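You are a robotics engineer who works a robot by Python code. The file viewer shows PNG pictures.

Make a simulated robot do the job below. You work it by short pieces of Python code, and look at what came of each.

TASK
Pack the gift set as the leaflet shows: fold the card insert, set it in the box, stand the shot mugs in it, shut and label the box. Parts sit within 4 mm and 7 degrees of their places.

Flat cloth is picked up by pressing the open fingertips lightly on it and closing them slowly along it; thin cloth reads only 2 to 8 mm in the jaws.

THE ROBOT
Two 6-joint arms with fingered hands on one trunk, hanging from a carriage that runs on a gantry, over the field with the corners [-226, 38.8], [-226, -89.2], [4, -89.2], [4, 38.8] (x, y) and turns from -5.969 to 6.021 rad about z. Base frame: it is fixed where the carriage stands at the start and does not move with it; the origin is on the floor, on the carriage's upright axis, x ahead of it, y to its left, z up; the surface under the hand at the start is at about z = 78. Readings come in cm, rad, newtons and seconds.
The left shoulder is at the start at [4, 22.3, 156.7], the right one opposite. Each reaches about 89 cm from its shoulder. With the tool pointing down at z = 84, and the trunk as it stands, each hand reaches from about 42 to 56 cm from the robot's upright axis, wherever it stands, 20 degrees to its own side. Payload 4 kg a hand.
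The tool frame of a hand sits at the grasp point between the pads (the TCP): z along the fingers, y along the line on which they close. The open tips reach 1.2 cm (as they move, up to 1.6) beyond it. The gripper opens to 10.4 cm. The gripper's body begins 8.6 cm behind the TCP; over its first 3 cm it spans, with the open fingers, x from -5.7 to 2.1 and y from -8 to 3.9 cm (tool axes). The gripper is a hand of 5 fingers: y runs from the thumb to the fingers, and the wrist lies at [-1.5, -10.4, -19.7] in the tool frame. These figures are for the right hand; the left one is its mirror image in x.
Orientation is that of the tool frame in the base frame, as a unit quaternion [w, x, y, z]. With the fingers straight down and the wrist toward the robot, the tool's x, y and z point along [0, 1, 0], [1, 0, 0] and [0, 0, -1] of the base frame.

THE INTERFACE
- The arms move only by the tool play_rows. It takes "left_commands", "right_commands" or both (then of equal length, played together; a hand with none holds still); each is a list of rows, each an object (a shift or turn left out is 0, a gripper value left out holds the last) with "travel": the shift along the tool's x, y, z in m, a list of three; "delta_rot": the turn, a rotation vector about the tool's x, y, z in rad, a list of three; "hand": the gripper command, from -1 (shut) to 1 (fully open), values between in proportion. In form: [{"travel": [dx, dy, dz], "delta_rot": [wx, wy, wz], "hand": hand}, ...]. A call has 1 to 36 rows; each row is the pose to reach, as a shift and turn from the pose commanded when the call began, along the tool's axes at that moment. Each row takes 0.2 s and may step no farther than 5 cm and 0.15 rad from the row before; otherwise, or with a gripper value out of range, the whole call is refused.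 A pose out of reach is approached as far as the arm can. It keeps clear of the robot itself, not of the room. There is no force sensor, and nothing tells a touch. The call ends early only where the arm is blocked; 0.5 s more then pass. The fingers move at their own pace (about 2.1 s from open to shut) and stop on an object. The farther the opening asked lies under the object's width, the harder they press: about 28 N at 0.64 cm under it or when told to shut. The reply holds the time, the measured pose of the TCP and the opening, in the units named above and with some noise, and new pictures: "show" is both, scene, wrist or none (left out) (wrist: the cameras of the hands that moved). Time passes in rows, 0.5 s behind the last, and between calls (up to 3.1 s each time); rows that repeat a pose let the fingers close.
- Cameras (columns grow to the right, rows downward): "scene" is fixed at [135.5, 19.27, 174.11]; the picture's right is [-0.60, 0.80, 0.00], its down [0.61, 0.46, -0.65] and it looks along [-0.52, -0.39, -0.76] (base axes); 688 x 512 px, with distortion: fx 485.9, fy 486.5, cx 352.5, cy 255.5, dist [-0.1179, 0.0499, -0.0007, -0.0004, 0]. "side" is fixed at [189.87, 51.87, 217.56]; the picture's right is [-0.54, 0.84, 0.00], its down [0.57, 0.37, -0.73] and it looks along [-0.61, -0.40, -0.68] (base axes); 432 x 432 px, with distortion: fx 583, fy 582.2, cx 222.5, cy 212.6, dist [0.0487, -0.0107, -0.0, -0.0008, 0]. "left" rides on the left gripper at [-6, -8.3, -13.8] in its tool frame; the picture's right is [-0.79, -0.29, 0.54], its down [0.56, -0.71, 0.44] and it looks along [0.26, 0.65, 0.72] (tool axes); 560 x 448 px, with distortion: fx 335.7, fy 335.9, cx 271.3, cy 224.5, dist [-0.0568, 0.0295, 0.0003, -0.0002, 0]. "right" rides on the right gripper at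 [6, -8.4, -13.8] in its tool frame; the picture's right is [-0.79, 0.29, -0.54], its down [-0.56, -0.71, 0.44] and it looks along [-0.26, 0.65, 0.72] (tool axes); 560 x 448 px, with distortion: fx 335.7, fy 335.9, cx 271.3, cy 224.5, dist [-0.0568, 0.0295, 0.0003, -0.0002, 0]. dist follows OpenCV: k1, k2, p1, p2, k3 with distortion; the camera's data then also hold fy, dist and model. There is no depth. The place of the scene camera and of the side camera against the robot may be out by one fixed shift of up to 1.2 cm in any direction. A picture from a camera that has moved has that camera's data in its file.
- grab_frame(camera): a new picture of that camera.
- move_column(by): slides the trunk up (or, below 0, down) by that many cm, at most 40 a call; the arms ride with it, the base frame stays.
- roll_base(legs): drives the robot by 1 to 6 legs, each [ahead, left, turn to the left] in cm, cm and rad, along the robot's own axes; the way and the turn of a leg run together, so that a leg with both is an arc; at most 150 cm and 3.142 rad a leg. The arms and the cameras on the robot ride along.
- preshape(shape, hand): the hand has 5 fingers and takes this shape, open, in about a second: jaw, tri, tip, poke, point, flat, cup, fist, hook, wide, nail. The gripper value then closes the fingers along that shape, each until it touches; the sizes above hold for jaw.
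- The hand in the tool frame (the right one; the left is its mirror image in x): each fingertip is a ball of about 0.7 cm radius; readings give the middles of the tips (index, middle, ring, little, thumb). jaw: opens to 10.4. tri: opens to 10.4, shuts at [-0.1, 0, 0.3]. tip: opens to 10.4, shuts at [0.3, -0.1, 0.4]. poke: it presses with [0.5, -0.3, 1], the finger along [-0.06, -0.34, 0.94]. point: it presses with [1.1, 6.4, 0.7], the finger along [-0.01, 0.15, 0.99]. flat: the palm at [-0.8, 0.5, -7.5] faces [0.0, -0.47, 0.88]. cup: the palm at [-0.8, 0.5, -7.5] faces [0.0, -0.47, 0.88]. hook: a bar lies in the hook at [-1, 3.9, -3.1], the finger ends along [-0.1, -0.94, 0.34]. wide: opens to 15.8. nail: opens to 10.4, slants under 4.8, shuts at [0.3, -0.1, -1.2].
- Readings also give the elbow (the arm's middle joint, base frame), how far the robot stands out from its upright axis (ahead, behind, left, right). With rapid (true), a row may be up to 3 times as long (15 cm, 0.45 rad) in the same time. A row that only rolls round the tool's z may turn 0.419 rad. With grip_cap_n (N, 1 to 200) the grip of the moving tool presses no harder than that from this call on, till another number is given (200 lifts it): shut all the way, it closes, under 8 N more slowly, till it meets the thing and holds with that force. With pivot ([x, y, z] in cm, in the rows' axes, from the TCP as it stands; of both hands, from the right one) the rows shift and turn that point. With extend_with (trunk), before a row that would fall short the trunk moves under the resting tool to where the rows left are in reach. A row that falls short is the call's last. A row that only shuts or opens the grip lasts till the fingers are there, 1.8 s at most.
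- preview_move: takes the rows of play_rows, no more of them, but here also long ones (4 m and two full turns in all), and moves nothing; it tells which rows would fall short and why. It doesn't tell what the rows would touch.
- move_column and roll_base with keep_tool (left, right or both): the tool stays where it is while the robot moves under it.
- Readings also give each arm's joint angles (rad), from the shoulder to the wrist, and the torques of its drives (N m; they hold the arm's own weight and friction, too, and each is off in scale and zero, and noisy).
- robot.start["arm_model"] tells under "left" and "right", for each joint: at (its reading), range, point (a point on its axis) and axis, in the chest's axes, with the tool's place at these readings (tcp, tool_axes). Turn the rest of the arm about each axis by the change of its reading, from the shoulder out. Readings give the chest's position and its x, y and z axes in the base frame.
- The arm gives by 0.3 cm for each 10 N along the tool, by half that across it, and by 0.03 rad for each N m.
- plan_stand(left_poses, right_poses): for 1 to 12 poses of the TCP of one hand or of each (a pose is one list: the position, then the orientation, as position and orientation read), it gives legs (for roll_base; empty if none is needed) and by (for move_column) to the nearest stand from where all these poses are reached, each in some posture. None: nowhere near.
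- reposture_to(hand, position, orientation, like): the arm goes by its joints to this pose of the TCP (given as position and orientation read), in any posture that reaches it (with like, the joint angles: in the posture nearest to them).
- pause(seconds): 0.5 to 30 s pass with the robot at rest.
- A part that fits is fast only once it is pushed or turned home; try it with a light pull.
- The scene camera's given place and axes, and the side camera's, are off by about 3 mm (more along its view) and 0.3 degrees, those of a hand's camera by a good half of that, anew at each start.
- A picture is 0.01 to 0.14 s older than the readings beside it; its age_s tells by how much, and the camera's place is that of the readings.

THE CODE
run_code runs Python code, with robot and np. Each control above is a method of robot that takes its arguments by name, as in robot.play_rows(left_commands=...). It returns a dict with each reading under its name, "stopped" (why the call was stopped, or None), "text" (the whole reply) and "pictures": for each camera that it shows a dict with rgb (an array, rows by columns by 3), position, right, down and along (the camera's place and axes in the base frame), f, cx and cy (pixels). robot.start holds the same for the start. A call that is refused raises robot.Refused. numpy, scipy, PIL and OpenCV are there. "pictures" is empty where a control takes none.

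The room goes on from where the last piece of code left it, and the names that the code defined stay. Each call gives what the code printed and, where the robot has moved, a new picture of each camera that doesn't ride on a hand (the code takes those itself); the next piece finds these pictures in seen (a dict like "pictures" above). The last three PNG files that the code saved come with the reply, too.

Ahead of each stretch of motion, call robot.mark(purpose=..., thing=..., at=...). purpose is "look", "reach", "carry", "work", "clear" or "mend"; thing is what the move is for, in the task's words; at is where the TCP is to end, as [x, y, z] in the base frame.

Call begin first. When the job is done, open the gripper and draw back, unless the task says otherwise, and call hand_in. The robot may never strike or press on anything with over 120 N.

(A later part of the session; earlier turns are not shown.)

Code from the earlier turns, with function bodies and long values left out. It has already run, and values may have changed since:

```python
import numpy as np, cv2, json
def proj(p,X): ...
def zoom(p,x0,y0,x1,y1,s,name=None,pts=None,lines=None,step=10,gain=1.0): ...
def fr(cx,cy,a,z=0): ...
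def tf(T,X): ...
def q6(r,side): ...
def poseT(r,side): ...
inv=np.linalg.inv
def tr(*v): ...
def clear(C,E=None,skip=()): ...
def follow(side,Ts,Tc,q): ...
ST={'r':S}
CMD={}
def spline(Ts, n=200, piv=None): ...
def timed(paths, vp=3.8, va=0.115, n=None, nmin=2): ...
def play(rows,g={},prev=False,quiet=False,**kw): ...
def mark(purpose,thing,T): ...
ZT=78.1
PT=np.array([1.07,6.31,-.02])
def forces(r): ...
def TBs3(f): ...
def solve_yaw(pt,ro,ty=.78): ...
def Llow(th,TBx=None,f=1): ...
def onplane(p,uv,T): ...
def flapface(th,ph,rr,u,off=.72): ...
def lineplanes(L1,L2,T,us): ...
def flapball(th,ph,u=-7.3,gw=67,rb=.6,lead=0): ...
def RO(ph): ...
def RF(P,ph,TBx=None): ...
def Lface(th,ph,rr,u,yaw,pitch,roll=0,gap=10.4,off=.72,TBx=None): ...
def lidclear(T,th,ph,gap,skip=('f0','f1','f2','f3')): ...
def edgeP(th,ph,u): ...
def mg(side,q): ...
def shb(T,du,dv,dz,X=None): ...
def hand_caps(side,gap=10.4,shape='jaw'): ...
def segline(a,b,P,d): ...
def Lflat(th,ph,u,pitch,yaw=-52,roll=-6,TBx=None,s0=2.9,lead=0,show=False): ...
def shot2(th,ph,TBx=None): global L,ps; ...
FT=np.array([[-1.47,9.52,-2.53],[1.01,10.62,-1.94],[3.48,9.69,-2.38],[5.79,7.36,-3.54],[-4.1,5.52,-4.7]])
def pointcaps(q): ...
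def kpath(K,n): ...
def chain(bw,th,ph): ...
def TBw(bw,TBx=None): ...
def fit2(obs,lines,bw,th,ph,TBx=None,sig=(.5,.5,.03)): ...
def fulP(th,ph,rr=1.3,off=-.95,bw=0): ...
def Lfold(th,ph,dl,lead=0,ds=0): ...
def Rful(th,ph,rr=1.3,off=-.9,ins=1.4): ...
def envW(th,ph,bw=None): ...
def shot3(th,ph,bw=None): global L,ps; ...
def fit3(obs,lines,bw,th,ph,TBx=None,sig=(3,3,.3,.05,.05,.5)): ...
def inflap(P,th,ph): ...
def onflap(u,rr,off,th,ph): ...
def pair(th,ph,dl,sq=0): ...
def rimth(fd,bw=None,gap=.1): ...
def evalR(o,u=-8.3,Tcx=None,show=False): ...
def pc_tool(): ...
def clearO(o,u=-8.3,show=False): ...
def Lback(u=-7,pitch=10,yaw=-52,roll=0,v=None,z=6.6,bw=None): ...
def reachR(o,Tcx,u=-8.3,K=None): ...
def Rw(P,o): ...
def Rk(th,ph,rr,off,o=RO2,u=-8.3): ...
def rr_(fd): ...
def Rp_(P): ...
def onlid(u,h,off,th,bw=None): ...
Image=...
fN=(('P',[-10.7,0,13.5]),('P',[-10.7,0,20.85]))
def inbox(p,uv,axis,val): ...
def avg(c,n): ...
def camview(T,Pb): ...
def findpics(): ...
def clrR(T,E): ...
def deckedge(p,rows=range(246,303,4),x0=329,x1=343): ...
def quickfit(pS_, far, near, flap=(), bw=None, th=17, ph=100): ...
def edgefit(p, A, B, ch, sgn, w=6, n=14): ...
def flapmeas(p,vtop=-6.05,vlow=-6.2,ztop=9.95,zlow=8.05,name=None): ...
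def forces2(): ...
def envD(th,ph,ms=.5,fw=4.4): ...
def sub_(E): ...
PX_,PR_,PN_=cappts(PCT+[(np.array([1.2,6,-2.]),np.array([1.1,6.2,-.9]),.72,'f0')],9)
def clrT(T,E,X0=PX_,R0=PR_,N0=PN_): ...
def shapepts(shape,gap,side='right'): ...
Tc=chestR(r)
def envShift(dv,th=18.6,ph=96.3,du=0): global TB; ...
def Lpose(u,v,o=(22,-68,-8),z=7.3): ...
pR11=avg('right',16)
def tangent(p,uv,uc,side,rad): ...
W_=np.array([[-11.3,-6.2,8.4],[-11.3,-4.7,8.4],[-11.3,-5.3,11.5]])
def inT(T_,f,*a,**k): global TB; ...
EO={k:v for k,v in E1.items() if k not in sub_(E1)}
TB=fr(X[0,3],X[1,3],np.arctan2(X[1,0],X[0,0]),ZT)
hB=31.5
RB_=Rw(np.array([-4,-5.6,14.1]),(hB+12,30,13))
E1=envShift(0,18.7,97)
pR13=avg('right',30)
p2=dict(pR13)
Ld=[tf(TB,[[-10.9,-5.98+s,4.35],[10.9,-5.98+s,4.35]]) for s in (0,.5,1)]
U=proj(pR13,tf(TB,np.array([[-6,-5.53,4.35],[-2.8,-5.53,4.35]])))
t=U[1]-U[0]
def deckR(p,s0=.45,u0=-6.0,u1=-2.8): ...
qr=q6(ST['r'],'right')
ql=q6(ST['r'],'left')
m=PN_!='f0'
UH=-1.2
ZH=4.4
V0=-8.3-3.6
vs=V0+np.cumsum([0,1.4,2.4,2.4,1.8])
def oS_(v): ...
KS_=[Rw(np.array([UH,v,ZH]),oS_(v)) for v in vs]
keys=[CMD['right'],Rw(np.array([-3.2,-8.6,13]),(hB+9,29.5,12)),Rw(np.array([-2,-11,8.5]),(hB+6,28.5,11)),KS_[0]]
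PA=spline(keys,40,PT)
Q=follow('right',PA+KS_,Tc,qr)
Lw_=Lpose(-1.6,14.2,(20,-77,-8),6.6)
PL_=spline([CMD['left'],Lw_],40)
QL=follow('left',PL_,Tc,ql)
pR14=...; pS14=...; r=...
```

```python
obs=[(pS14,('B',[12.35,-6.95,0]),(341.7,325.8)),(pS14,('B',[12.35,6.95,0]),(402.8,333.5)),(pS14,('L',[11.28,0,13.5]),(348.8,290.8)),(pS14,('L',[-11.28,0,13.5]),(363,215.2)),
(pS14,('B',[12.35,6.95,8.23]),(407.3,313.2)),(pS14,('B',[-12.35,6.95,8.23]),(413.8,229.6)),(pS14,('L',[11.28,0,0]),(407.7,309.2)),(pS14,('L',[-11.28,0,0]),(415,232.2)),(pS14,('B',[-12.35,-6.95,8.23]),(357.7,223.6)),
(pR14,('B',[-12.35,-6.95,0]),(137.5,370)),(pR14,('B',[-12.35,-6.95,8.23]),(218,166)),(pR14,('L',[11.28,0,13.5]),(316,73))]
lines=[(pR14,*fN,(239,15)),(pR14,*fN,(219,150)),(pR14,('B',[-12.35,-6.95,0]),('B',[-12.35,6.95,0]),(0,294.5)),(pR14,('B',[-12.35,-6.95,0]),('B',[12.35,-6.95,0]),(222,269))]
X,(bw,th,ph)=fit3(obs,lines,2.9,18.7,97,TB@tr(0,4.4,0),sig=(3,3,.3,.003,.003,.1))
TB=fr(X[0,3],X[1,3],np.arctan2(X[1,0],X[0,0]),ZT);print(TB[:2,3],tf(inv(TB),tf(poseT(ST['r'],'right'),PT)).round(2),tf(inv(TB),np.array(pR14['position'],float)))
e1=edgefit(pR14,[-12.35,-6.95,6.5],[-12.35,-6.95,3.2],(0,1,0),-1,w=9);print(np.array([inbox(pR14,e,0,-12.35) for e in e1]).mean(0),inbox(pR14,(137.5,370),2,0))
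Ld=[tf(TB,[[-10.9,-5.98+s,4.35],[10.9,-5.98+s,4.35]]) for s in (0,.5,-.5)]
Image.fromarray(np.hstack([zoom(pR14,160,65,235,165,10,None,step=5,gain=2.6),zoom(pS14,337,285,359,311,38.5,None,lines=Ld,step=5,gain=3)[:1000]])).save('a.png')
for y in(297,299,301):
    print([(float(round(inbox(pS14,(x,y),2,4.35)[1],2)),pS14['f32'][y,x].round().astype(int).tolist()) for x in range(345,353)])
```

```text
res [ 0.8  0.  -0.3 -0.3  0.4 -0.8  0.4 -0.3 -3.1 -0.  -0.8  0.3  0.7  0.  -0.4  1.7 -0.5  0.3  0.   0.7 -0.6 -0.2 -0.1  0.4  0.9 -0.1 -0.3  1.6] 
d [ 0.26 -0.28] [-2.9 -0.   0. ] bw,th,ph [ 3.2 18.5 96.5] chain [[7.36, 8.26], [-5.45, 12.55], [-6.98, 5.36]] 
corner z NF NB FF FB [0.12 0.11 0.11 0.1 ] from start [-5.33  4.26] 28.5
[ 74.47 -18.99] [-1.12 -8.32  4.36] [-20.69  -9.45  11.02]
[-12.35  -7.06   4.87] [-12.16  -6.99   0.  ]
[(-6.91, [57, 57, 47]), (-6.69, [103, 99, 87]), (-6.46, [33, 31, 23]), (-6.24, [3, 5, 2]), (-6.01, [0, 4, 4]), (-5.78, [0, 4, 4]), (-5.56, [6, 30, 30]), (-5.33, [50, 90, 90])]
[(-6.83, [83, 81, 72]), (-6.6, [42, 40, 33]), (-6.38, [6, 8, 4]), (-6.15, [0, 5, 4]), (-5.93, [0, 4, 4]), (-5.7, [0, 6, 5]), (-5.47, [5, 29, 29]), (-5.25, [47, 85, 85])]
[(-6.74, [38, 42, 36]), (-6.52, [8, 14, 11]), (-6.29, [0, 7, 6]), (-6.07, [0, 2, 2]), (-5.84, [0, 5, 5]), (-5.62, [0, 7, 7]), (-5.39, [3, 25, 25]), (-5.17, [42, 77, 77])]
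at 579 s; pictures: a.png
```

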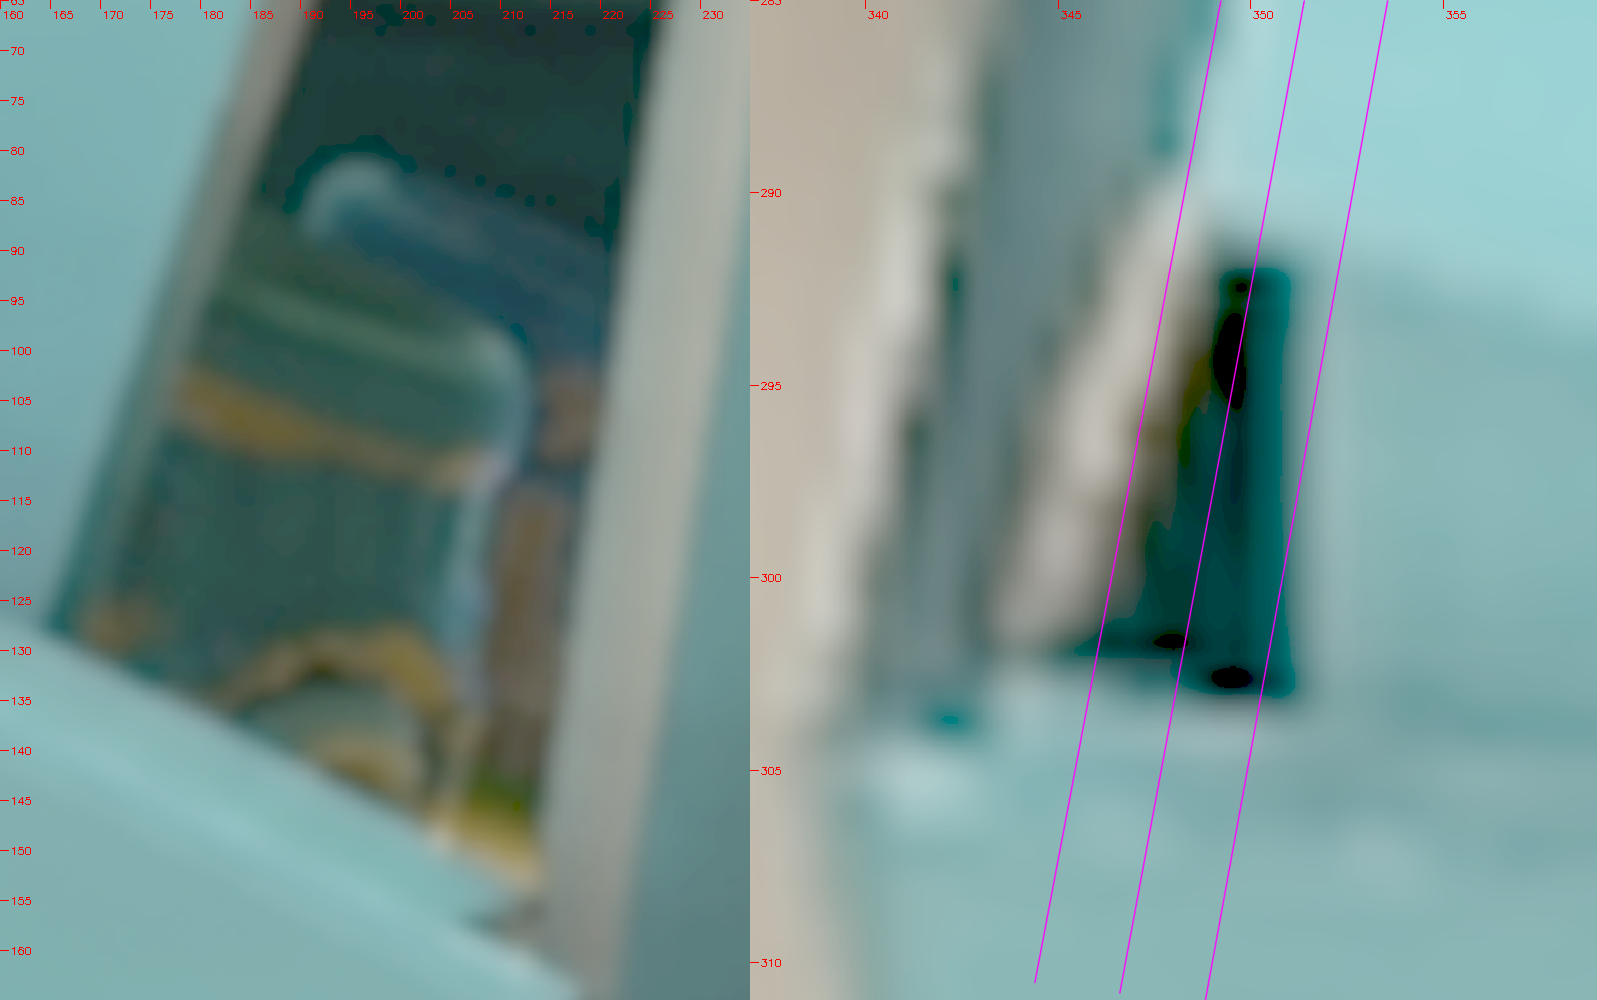

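```python
for rad in(2.2,):print(rad,'green right',tangent(pR14,(213.2,105),0,1,rad),'blue left',tangent(pR14,(190.3,87),7.2,-1,rad))
print(inbox(pR14,(210,146),2,4.35),inbox(pR14,(210,142),2,4.35))
```

```text
2.2 green right (np.float64(0.41), np.float64(7.84)) blue left (np.float64(0.66), np.float64(7.5))
[ 4.42 -1.22  4.35] [ 5.54 -0.73  4.35]
at 579 s; pictures: none, as the robot has not moved
```

```python
hB=np.degrees(np.arctan2(TB[1,0],TB[0,0]));E1=envShift(0,18.5,97);qr=q6(ST['r'],'right');ql=q6(ST['r'],'left')
print('front wall top',inbox(pR14,(241,181),2,8.23),inbox(pR11,(206.5,171),2,8.23) if False else '')
UH=.4;ZH=3.6;V0=-8.25-5.3;vs=V0+np.cumsum([0,2.06,3.6,3.6])
def oS_(v):
    t=min(1,(v-V0)/5.3);return (hB+6+6*t,27,10+5*t)
KS_=[Rw(np.array([UH,v,ZH]),oS_(v)) for v in vs]
PA=spline([CMD['right'],Rw(np.array([-.5,-11,4.1]),(hB+10,27.5,12)),KS_[0]],30,PT);Q=follow('right',PA+KS_,Tc,qr);print(Q[-4:].round(2),min(mg('right',q) for q in Q),min(clrT(T,sub_(E1)) for T in PA[3:]),min(clear(pointcaps(q),EO)[0] for q in Q))
print(clrT(Rw(np.array([UH,-8.0,ZH]),oS_(-8)),sub_(E1),PX_[m],PR_[m],PN_[m]))
Lw_=Lpose(-1.6,13.6,(20,-79,-8),6.6);PL_=spline([CMD['left'],Lw_],30);QL=follow('left',PL_,Tc,ql);print(min(mg('left',q) for q in QL))
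if min(mg('right',q) for q in Q)>.3:
    mark('mend','card insert',KS_[-1])
    r=play(timed({'left':PL_,'right':PA},vp=2.5,va=.1),quiet=True);print('reach' in r['text'],tf(inv(TB),tf(poseT(r,'right'),PT)).round(2));t_a=r['time']
    if 'reach' not in r['text'] and not r['stopped']:
        r=play({'right':KS_[1:]},rapid=True);print('reach' in r['text'],r['time']-t_a)
    pS15=avg('scene',40);pR15=avg('right',24)
    zoom(pS15,345,195,470,345,7,'a.png',step=10,gain=1.3);zoom(pR15,0,0,400,448,2.4,'b.png',step=20,gain=1.8)
```

```text
front wall top [-12.01  -7.76   8.23] 
[[ 0.79  0.01  0.81  0.94 -0.86 -0.9 ]
 [ 0.78 -0.    0.83  0.95 -0.91 -0.89]
 [ 0.77 -0.03  0.86  0.96 -0.97 -0.88]
 [ 0.67 -0.1   1.01  0.86 -0.98 -0.79]] 0.3063576732150577 (0.84, 'f0', 'front') (1.9, 'fc', 'table')
(0.26, 'th', 'front')
0.3469148896335916
False [  0.39 -13.49   3.6 ]
t 581.7 stopped None base [3.76, -18.36, -0.049] chest [3.58, -18.27, 119.92]
right [72.76, -26.81, 78.54] [-0.015, 0.431, 0.863, 0.263] gap 0.0 q [ 0.67 -0.09  1.01  0.86 -0.97 -0.8 ]
right meas-cmd [-0.03 -0.37 -0.1 ] [-0.21 -0.33 -0.1 ]
False 1.6000000000000227
at 582 s; pictures: scene, side, a.png, b.png
```

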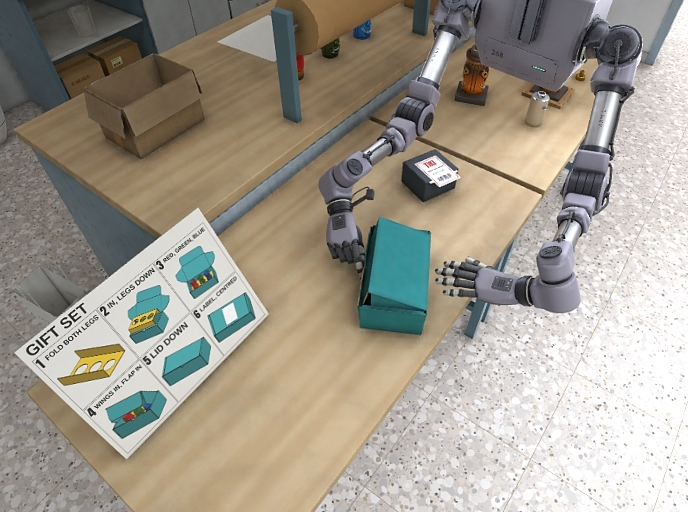

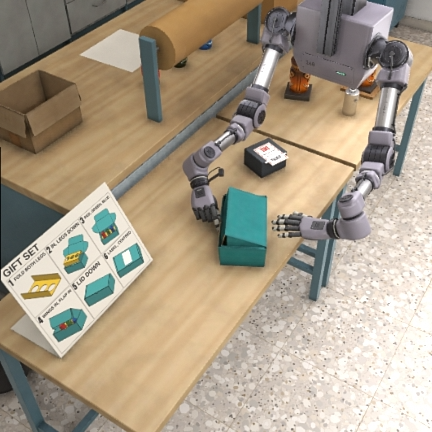

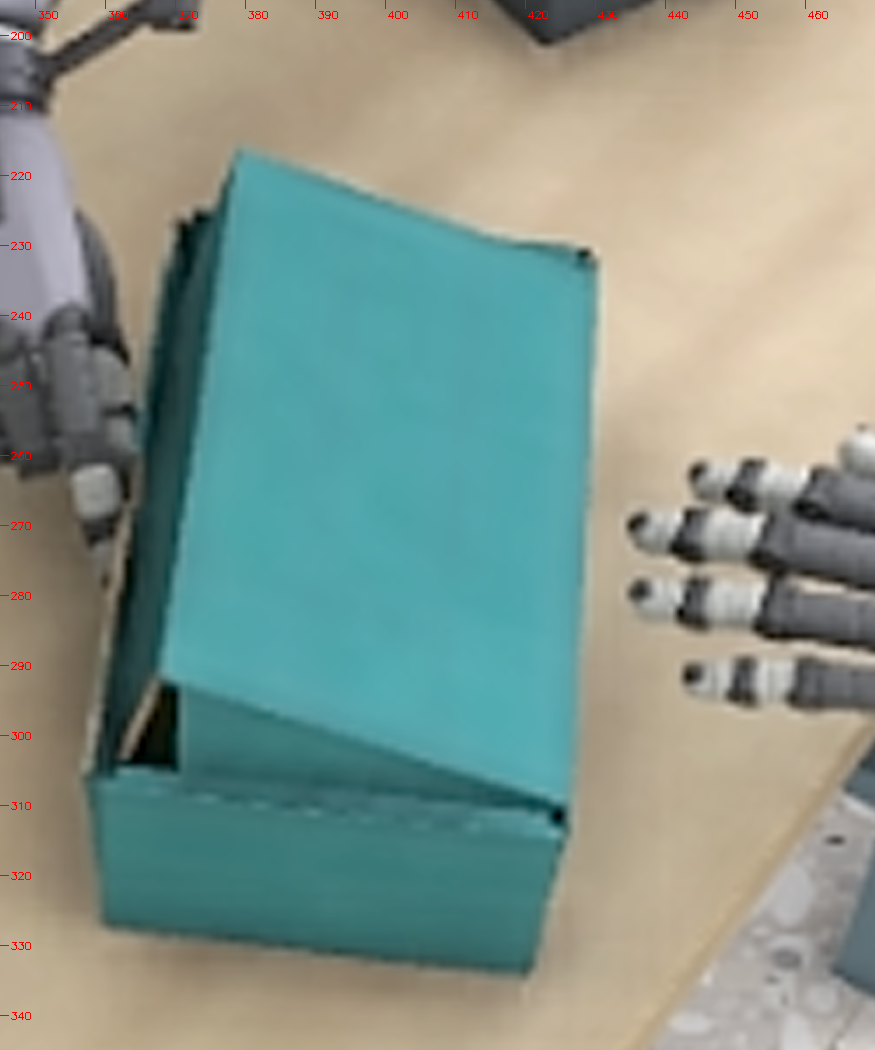

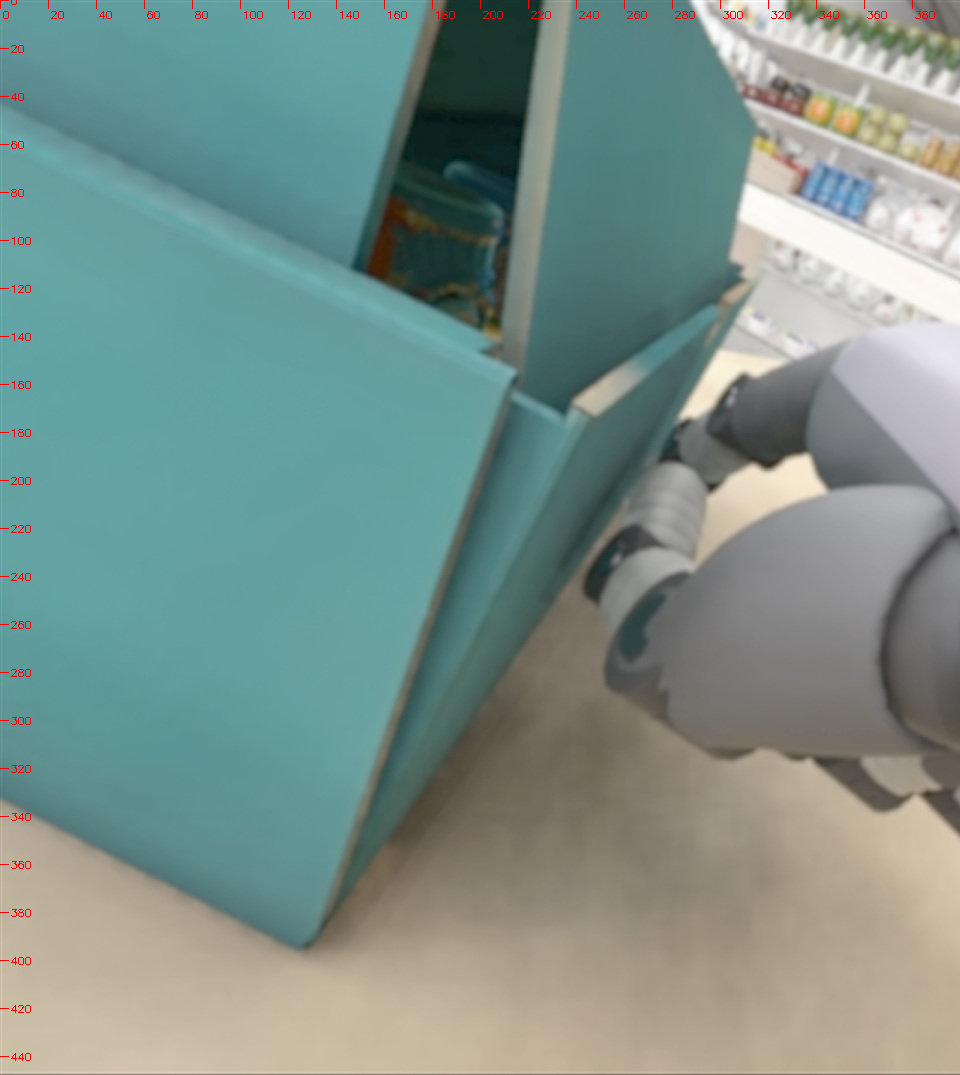

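```python
obs=[(pS15,('B',[12.35,-6.95,0]),(359.6,327.6)),(pS15,('B',[12.35,6.95,0]),(420.9,334.4)),(pS15,('L',[11.28,0,13.5]),(367.8,292.1)),(pS15,('L',[-11.28,0,13.5]),(378.7,216.2)),
(pS15,('B',[12.35,6.95,8.23]),(426.4,314.2)),(pS15,('B',[-12.35,6.95,8.23]),(429.4,230.4)),(pS15,('L',[11.28,0,0]),(426.6,310.2)),(pS15,('L',[-11.28,0,0]),(430.6,233)),(pS15,('B',[-12.35,-6.95,8.23]),(373.3,225)),
(pR15,('B',[-12.35,-6.95,0]),(128,397)),(pR15,('B',[-12.35,-6.95,8.23]),(215,157)),(pR15,('L',[11.28,0,13.5]),(315,55))]
lines=[(pR15,*fN,(229.5,15)),(pR15,*fN,(214,140)),(pR15,('B',[-12.35,-6.95,0]),('B',[-12.35,6.95,0]),(0,333)),(pR15,('B',[-12.35,-6.95,0]),('B',[12.35,-6.95,0]),(222,265))]
X,(bw,th,ph)=fit3(obs,lines,3.2,18.5,97,TB@tr(0,4,0),sig=(3,3,.3,.003,.003,.1))
TB=fr(X[0,3],X[1,3],np.arctan2(X[1,0],X[0,0]),ZT);print(TB[:2,3],tf(inv(TB),tf(poseT(ST['r'],'right'),PT)).round(2),tf(inv(TB),np.array(pR15['position'],float)))
e1=edgefit(pR15,[-12.35,-6.95,6.5],[-12.35,-6.95,3.2],(0,1,0),-1,w=9);print(np.array([inbox(pR15,e,0,-12.35) for e in e1]).mean(0),inbox(pR15,(128,397),2,0))
Ld=[tf(TB,[[-10.9,-5.98+s,4.35],[10.9,-5.98+s,4.35]]) for s in (0,.5,-.5)]
Image.fromarray(np.hstack([zoom(pR15,150,50,225,150,10,None,step=5,gain=2.6),zoom(pS15,356,286,378,312,38.5,None,lines=Ld,step=5,gain=3)[:1000]])).save('a.png')
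for y in(298,300,302):
    print([(float(round(inbox(pS15,(x,y),2,4.35)[1],2)),pS15['f32'][y,x].round().astype(int).tolist()) for x in range(364,372)])
```

```text
res [ 0.8 -0.4 -0.2 -0.2  0.7 -0.2  0.4  0.1 -2.7 -0.  -0.7  0.3  0.5 -0.1 -0.6  1.5 -0.8 -0.1 -0.2  0.3 -0.8  0.   0.1  0.2  1.1 -0.3 -0.4  0.7] 
d [-0.34 -0.04] [ 0.6 -0.   0. ] bw,th,ph [ 2.7 18.4 97.5] chain [[7.29, 8.26], [-5.52, 12.52], [-6.91, 5.3]] 
corner z NF NB FF FB [0.06 0.05 0.04 0.03] from start [-7.52  7.58] 29.2
[ 72.28 -15.67] [ 0.43 -8.56  3.51] [-19.11  -8.94  10.4 ]
[-12.35  -7.08   4.87] [-12.32  -7.07   0.  ]
[(-6.61, [75, 75, 63]), (-6.39, [111, 105, 91]), (-6.16, [32, 28, 16]), (-5.93, [7, 6, 0]), (-5.71, [10, 11, 4]), (-5.48, [6, 12, 5]), (-5.26, [0, 14, 10]), (-5.03, [62, 102, 101])]
[(-6.55, [109, 102, 90]), (-6.32, [34, 29, 20]), (-6.1, [3, 4, 0]), (-5.87, [6, 9, 4]), (-5.64, [6, 10, 4]), (-5.42, [1, 9, 4]), (-5.19, [9, 33, 29]), (-4.97, [59, 100, 99])]
[(-6.48, [40, 37, 30]), (-6.26, [0, 1, 0]), (-6.03, [2, 6, 4]), (-5.81, [4, 9, 5]), (-5.58, [6, 10, 5]), (-5.36, [0, 8, 4]), (-5.13, [6, 29, 26]), (-4.91, [53, 92, 91])]
at 582 s; pictures: a.png
```

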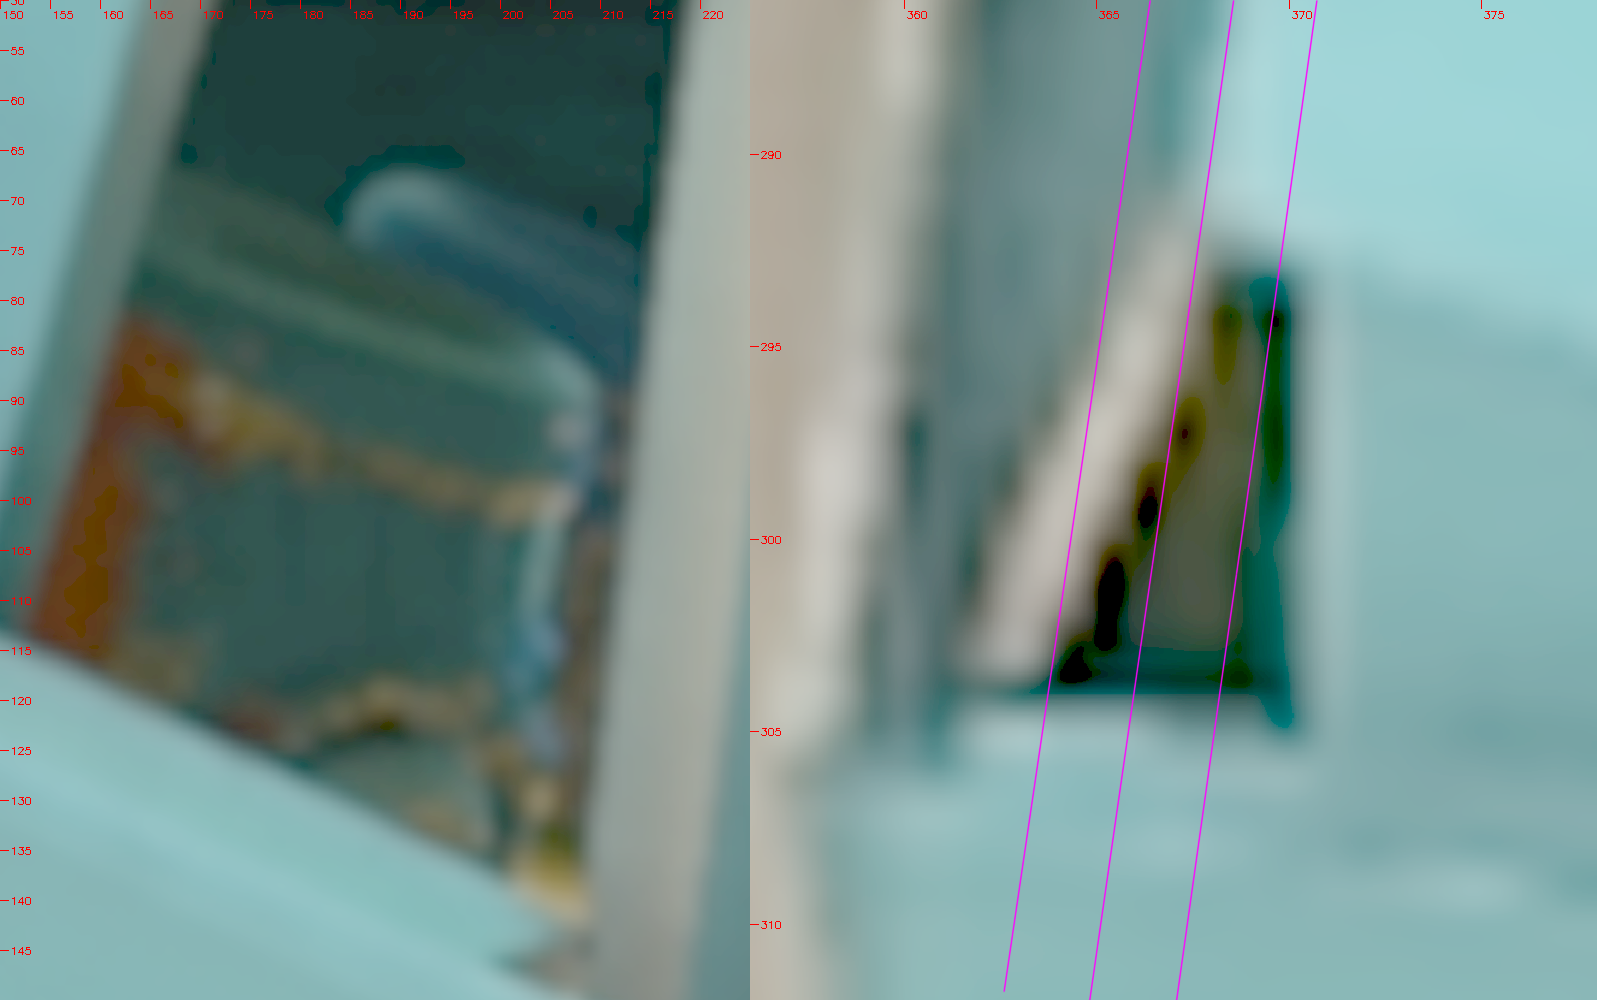

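```python
print('green right',tangent(pR15,(210,91),0,1,2.2),'blue left',tangent(pR15,(184.7,72.5),7.2,-1,2.2))
print(tf(inv(TB),np.array(pS15['position'],float)),tf(inv(TB),tf(poseT(ST['r'],'left'),np.array(ST['r']['left_fingertips']))).round(2))
```

```text
green right (np.float64(0.08), np.float64(7.77)) blue left (np.float64(0.23), np.float64(7.47))
[71.36 -0.53 95.09] [[-2.84 11.35  7.16]
 [-0.96  9.49  6.62]
 [ 1.74  9.6   6.43]
 [ 4.85 11.37  6.49]
 [-3.89 16.32  8.27]]
at 582 s; pictures: none, as the robot has not moved
```

```python
hB=np.degrees(np.arctan2(TB[1,0],TB[0,0]));qr=q6(ST['r'],'right');ql=q6(ST['r'],'left');E1=envShift(0,18.4,97.5)
print(tf(inv(TB),tf(CMD['right'],PT)).round(2),tf(inv(TB),tf(CMD['left'],FT[1:3])).round(2))
oR_=(hB+13,28,15);oL=(20,hB-109.5,-8);UQ=-3.2
Rq=lambda v:Rw(np.array([UQ,v,6.7]),oR_);Lq=lambda v:Lpose(UQ-1.35,v,oL,6.7)
print(tf(inv(TB),tf(Lq(8),FT[1:3])).round(2),clrT(Rq(-7.8),sub_(inT(TB,envW,18.4,101)),PX_[m],PR_[m],PN_[m]))
PA=spline([CMD['right'],Rw(np.array([-1.2,-9.1,5]),(hB+12.5,27.5,15)),Rq(-8.7)],30,PT);PL_=spline([CMD['left'],Lq(8.3)],30)
rows=timed({'left':PL_,'right':PA},vp=1.4,va=.1)
rows['right']+=[Rq(v) for v in(-8.35,-7.95,-7.6)];rows['left']+=[Lq(v) for v in(7.95,7.6,7.25)]
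dB=np.array([76.5,-22.8,ZT])-TB[:3,3];print(dB,dB@TB[:3,:3])
Q=follow('right',rows['right']+[tr(*dB)@Rq(-7.6),tr(*dB)@Rq(-9.2)],Tc,qr);QL=follow('left',rows['left']+[tr(*dB)@Lq(7.25)],Tc,ql)
print(Q[-3:].round(2),QL[-2:].round(2),min(mg('right',q) for q in Q),min(mg('left',q) for q in QL))
if min(mg('right',q) for q in Q)>.15 and min(mg('left',q) for q in QL)>.2:
    mark('mend','box walls',rows['right'][-1])
    r=play(rows,quiet=True);print('reach' in r['text']);forces2()
    pS16=avg('scene',16);pR16=avg('right',10)
    zoom(pS16,345,195,470,345,7,'a.png',step=10,gain=1.3);zoom(pR16,0,0,400,448,2.4,'b.png',step=20,gain=1.8)
```

```text
[ 0.65 -8.26  3.6 ] [[-1.16  9.66  6.6 ]
 [ 1.5   9.86  6.35]]
[[-4.55  8.    6.7 ]
 [-1.89  8.14  6.45]] (0.45, 'th', 'front')
[ 4.22 -7.13  0.  ] [ 0.21 -8.28  0.  ]
[[ 0.54 -0.07  1.32  0.84 -1.12 -0.68]
 [ 0.73  0.07  1.    1.04 -1.09 -0.83]
 [ 0.78  0.1   0.92  1.08 -1.09 -0.88]] [[ 0.6   0.2   1.25  1.18 -1.67 -1.14]
 [ 0.76  0.05  0.98  1.03 -1.58 -1.21]] 0.31311080620653264 0.33144358603431656
False
left [[-4.67, 7.41, 6.54], [-1.84, 7.42, 6.49]] right [-3.07 -8.04  6.7 ] [1.06, 6.31, 0.04] [1.7, 3.04, -2.73]
left dt [ 0.99 -3.12  0.    0.55  0.96  0.17] F on thing (box axes) [ 0.3 -7.2 -0.8]
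right dt [-1.34 -2.96 -1.28  0.89 -1.24 -0.19] F on thing (box axes) [-0.   6.1 -1.2]
at 584 s; pictures: scene, side, a.png, b.png
```

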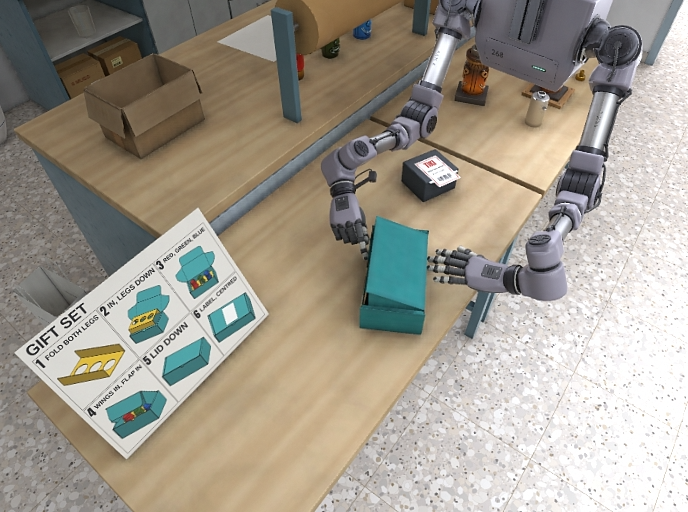

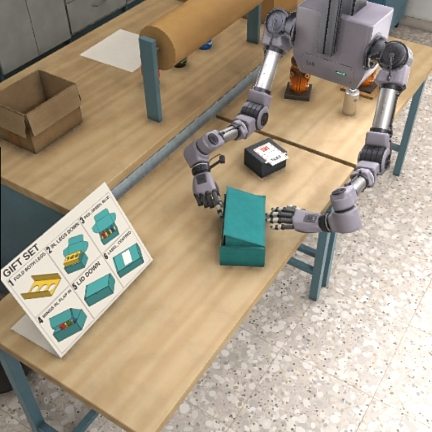

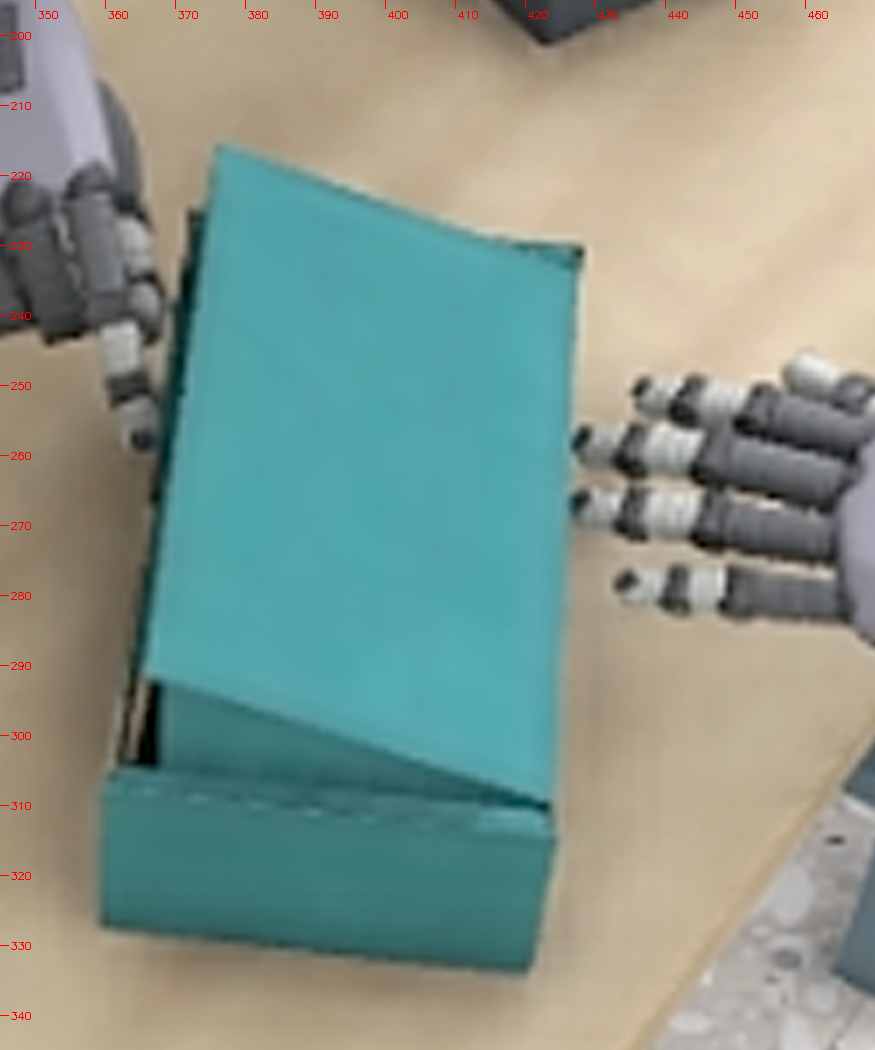

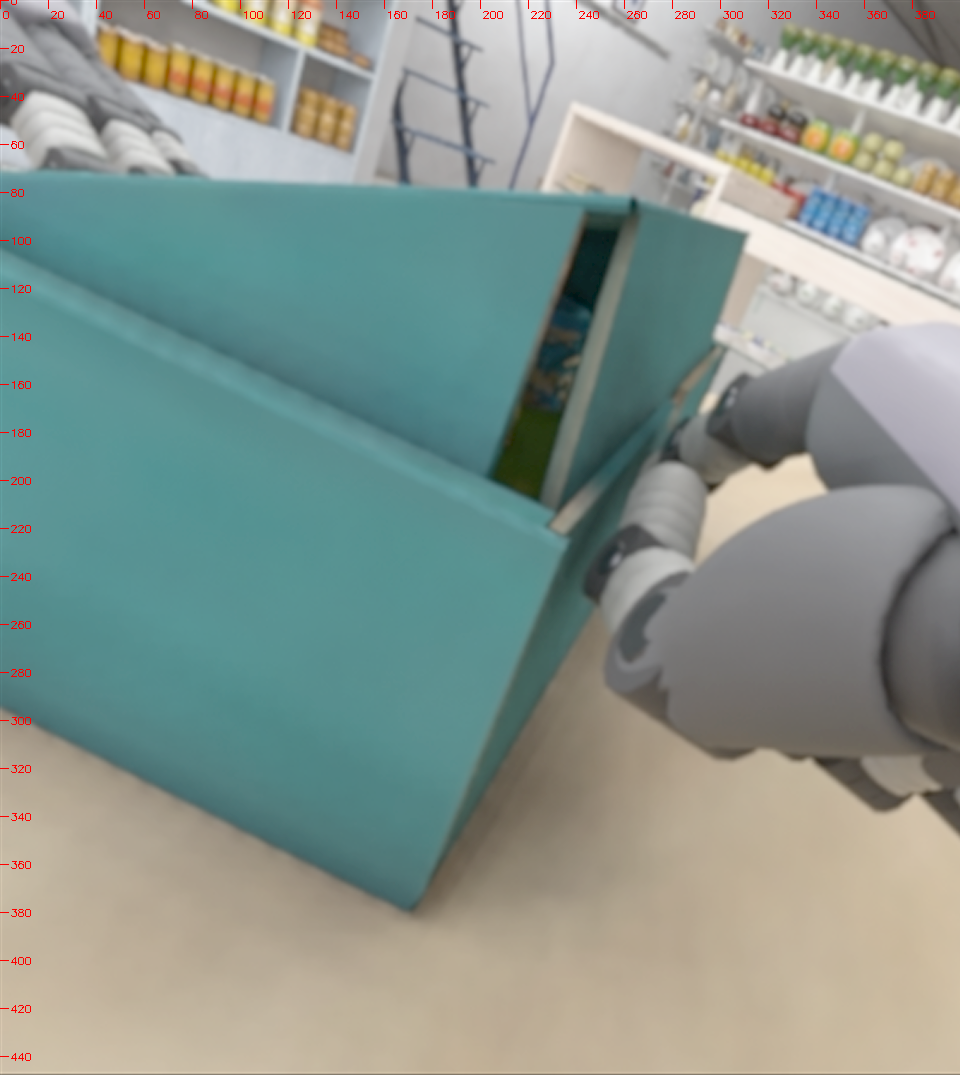

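```python
R0=CMD['right'].copy();L0=CMD['left'].copy();ss=np.cumsum([.5,1,1.4,1.6,1.6,1.4,1,.5]);ss/=ss[-1]
rows={'right':[tr(*(dB*s))@R0 for s in ss],'left':[tr(*(dB*s))@L0 for s in ss]}
TB=tr(*dB)@TB;BW=0
R1=rows['right'][-1];L1=rows['left'][-1]
RB_=Rw(np.array([-3.6,-6.0,14.1]),(hB+12,30,13))
PA=spline([shb(R1,0,-.6,0),shb(R1,0,-1.5,.8),Rw(np.array([-3.4,-8.6,11.5]),(hB+12.5,29,14)),Rw(np.array([-3.5,-7.6,13.6]),(hB+12,30,13.5)),RB_],40,PT)
Lw_=shb(L1,0,2.2,0);PL_=spline([shb(L1,0,.6,0),Lw_],40)
r2=timed({'right':PA},vp=2,va=.1)['right'];l2=[shb(L1,0,min(2.2,.6+.8*(i+1)),0) for i in range(len(r2))]
rows['right']+=[shb(R1,0,-.6,0)]+r2;rows['left']+=[shb(L1,0,.6,0)]+l2
Q=follow('right',rows['right'],Tc,q6(ST['r'],'right'));E1=envW(18.4,102,0);print(min(mg('right',q) for q in Q),min(clrT(T,sub_(E1)) for T in r2[1:]),camview(RB_,W_))
if min(mg('right',q) for q in Q)>.2:
    mark('carry','gift box',R1)
    r=play(rows,quiet=True);print('reach' in r['text'])
    pS17=avg('scene',24);pR17=avg('right',30)
    zoom(pS17,315,195,440,345,7,'a.png',step=10,gain=1.3);zoom(pR17,0,120,320,448,3.2,'b.png',step=20,gain=1.8)
    p2=dict(pR17);p2['rgb']=np.clip(pR17['f32']*4,0,255).astype(np.uint8);zoom(p2,180,265,260,385,8,'c.png',step=5)
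```

```text
0.33696750920117946 (1.48, 'f0', 'lid') (array([-23.6,  -6.4,  19.7]), [[211.0, 347.0], [182.0, 332.0], [218.0, 285.0]])
False
at 588 s; pictures: scene, side, a.png, b.png, c.png
```

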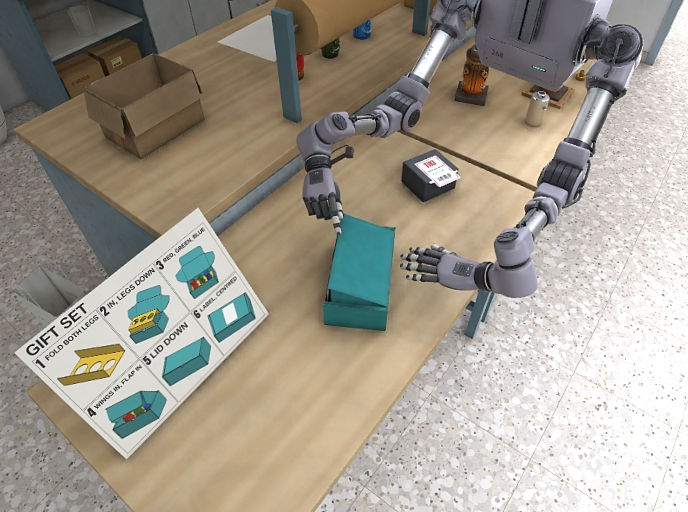

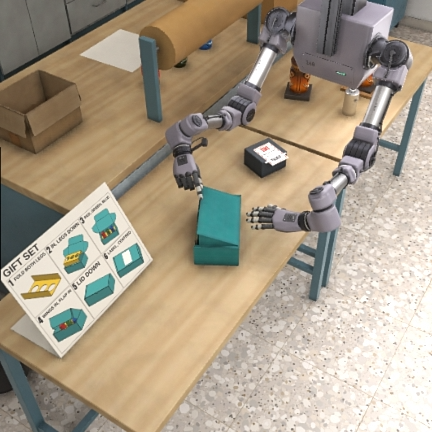

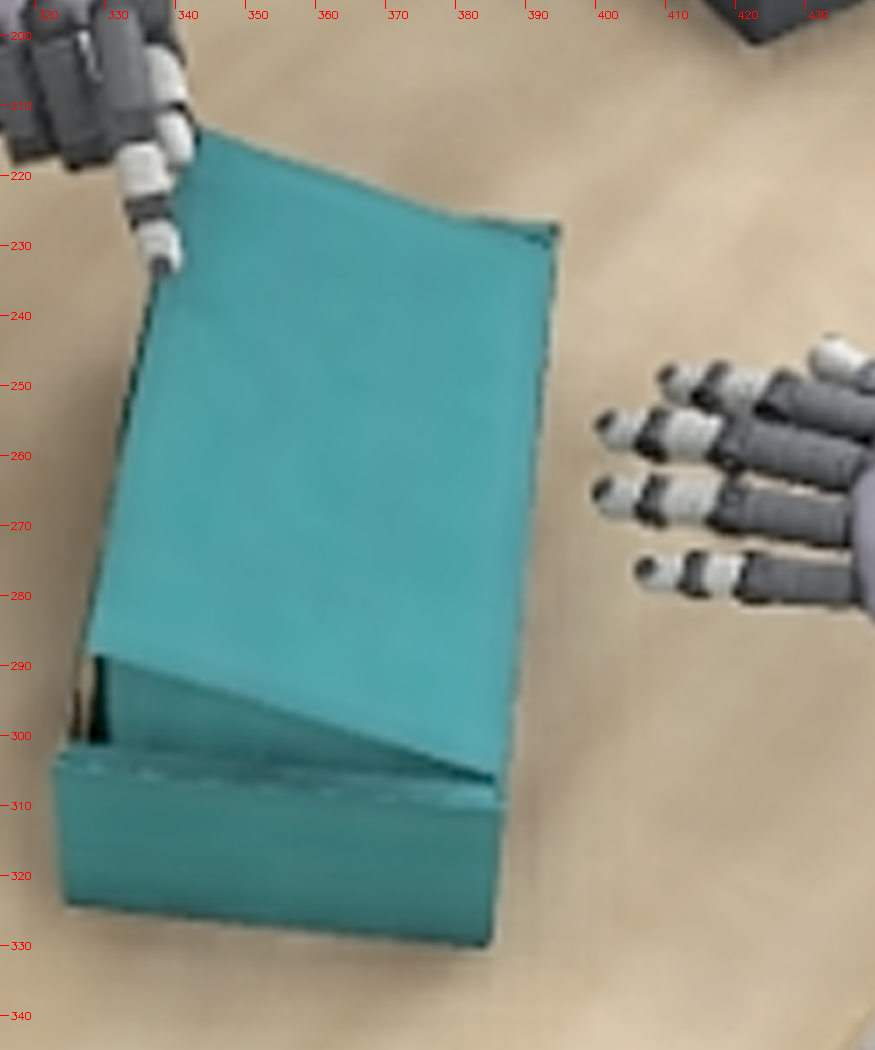

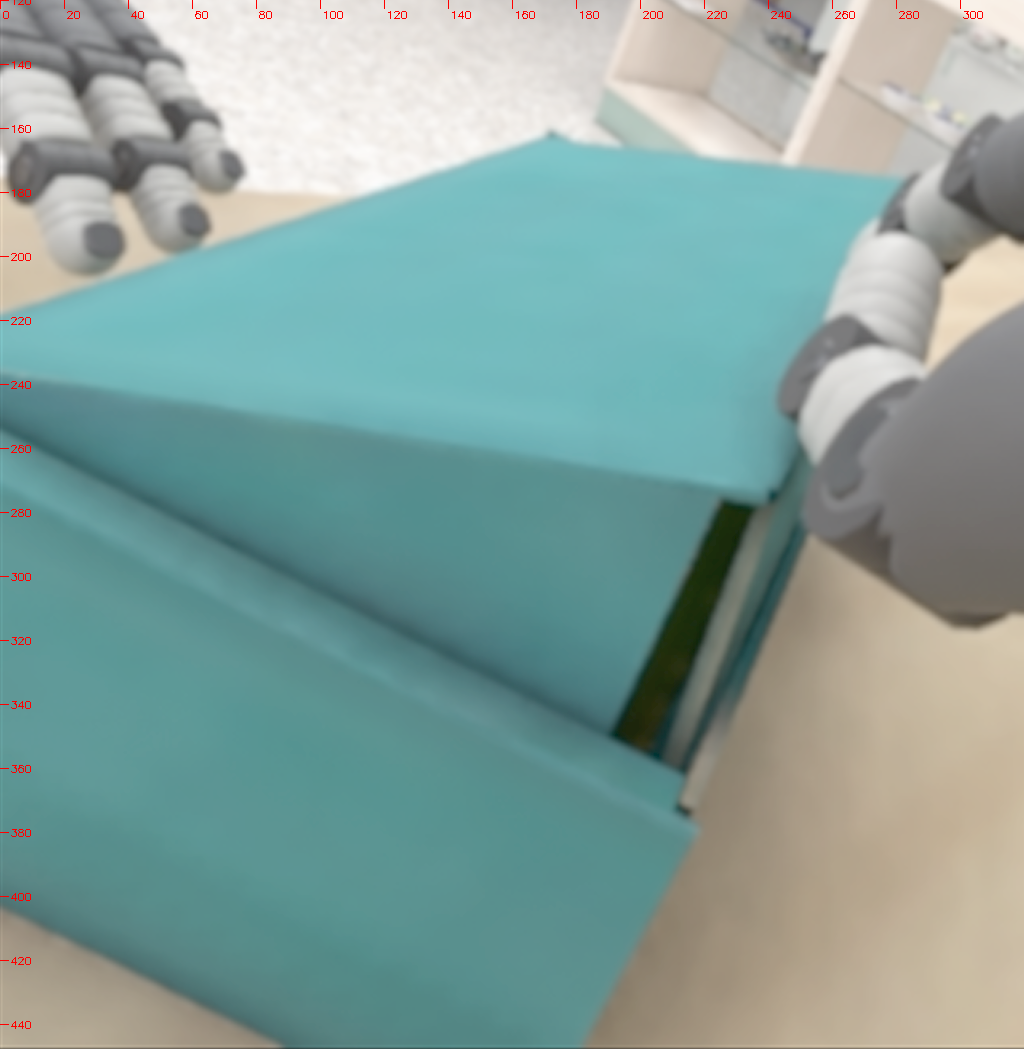

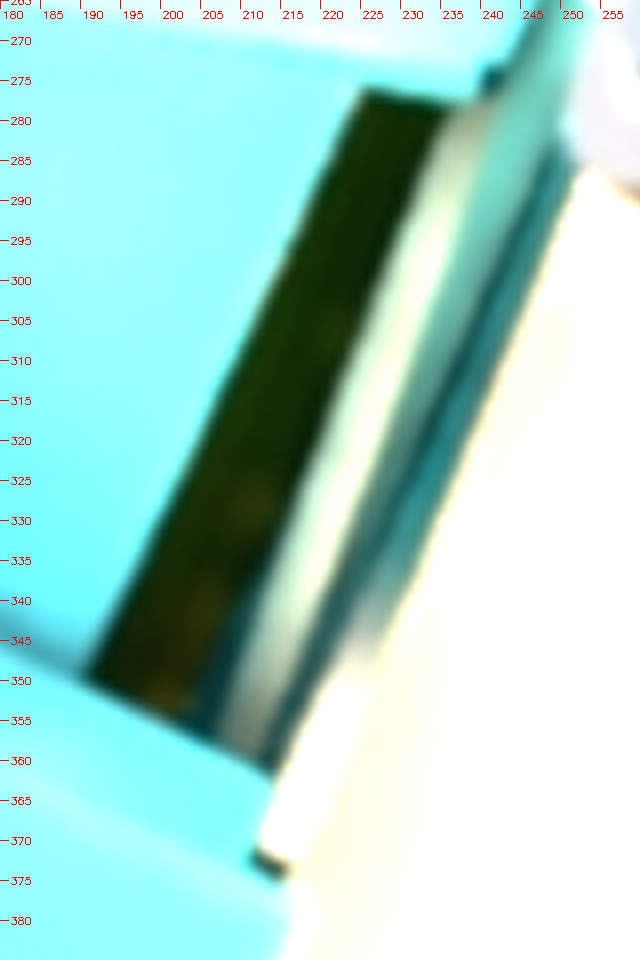

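```python
obs=[(pS17,('B',[12.35,-6.95,0]),(324.2,324.5)),(pS17,('B',[12.35,6.95,0]),(385.2,330.7)),(pS17,('L',[11.28,0,13.5]),(327.7,288.3)),
(pS17,('B',[12.35,6.95,8.23]),(387.6,310.3)),(pS17,('B',[-12.35,6.95,8.23]),(395.1,227.1)),(pS17,('L',[11.28,0,0]),(386.8,306.2)),(pS17,('B',[12.35,-6.95,8.23]),(322.2,303.5)),
(pR17,('B',[-12.35,-6.95,8.23]),(218.5,378.5)),(pR17,('B',[12.35,6.95,8.23]),(172.5,160.5)),(pR17,('L',[-11.28,0,13.5]),(240,275.5))]
lines=[(pR17,*fN,(237,285)),(pR17,*fN,(210.5,355)),(pR17,('B',[-12.35,-6.95,0]),('B',[-12.35,6.95,0]),(0,403)),(pR17,('B',[-12.35,-6.95,0]),('B',[-12.35,6.95,0]),(88,447)),(pR17,('B',[-12.35,-6.95,0]),('B',[-12.35,-6.95,8.23]),(184,443)),(pR17,('L',[-11.28,0,0]),('L',[-11.28,0,13.5]),(40,242.5))]
X,(bw,th,ph)=fit3(obs,lines,0,18.4,102,sig=(3,3,.3,.003,.003,.1))
TB=fr(X[0,3],X[1,3],np.arctan2(X[1,0],X[0,0]),ZT);print(TB[:2,3])
e=edgefit(pR17,[-5.2,-5.9,4.35],[-6.8,-5.9,4.35],(1,0,-1),-1,w=3.5,n=10);P=np.array([inbox(pR17,x,2,4.35) for x in e]);print(e.round(1).tolist(),P[:,:2].round(2).tolist())
print(inbox(pR17,(184,443),0,-12.35),inbox(pR17,(218.5,378.5),2,8.23),inbox(pR17,(202.3,356),2,4.35),inbox(pR17,(208.5,341),2,4.35))
```

```text
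res [ 0.4 -0.3 -0.8 -0.2  0.  -0.4 -1.6 -0.  -1.5  0.5  0.5 -0.3  1.   0.7 -0.3 -0.  -0.3  1.2  0.1  0.2  0.3 -0.   0.2 -0.4  0.5  0.4] 
d [ 0.02 -0.08] [ 0.8  0.  -0.1] bw,th,ph [  0.1  19.1 104.6] chain [[6.92, 8.27], [-5.84, 12.68], [-6.41, 5.35]] 
corner z NF NB FF FB [0.11 0.11 0.13 0.14] from start [-3.24  0.39] 30.0
[ 76.56 -22.86]
[[212.3, 334.5], [211.4, 336.1], [210.6, 337.7], [209.8, 339.4], [208.9, 341.1], [208.1, 342.8], [207.4, 344.6], [206.5, 346.4], [205.6, 348.2], [204.9, 350.1]] [[-5.2, -5.95], [-5.38, -5.95], [-5.56, -5.95], [-5.74, -5.95], [-5.91, -5.95], [-6.09, -5.95], [-6.27, -5.96], [-6.45, -5.96], [-6.62, -5.96], [-6.8, -5.98]]
[-12.35  -7.11   3.71] [-12.14  -7.12   8.23] [-7.35 -6.    4.35] [-5.92 -5.92  4.35]
at 588 s; pictures: none, as the robot has not moved
```

```python
hB=30.;BW=.1;OT=(hB+12,27,11);qr=q6(ST['r'],'right')
rows=[Rw(onlid(-3.6,12.5,1.2,19.1),(hB+12,29,12.5))]+[Rw(onlid(-3.6,12.4,.8,t),OT) for t in (18,15,12,9,6,3.4,1.5,.5)]
Q=follow('right',rows,Tc,qr);print(min(mg('right',q) for q in Q),clrT(rows[-1],sub_(envW(.5,91,0))))
if min(mg('right',q) for q in Q)>.2:
    mark('work','box lid',rows[-1])
    r=play({'right':rows},quiet=True);print('reach' in r['text']);forces2()
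    pS18=avg('scene',16);pR18=avg('right',10)
    L=[tf(TB,[[-11.28,6.9,8.38],[11.28,6.9,8.38],[11.28,-6.6,8.38],[-11.28,-6.6,8.38],[-11.28,6.9,8.38]])]
    zoom(pS18,305,205,420,345,7,'a.png',step=10,gain=1.3);zoom(pR18,0,120,320,448,3.2,'b.png',step=20,gain=1.8,lines=L)
```

```text
0.41170416729574594 (0.7, 'f0', 'lid')
False
left [[-4.33, 9.47, 6.75], [-1.64, 9.55, 6.53]] right [-3.46 -5.64  9.1 ] [1.06, 6.31, 0.04] [1.79, 3.01, -2.72]
left dt [ 1.64 -0.82  0.03 -0.    0.1   0.02] F on thing (box axes) [ 0.3 -0.5  0.2]
right dt [-1.72  0.33 -0.87 -0.56 -0.15  0.05] F on thing (box axes) [ 0.5 -0.9 -2.6]
at 590 s; pictures: scene, side, a.png, b.png
```

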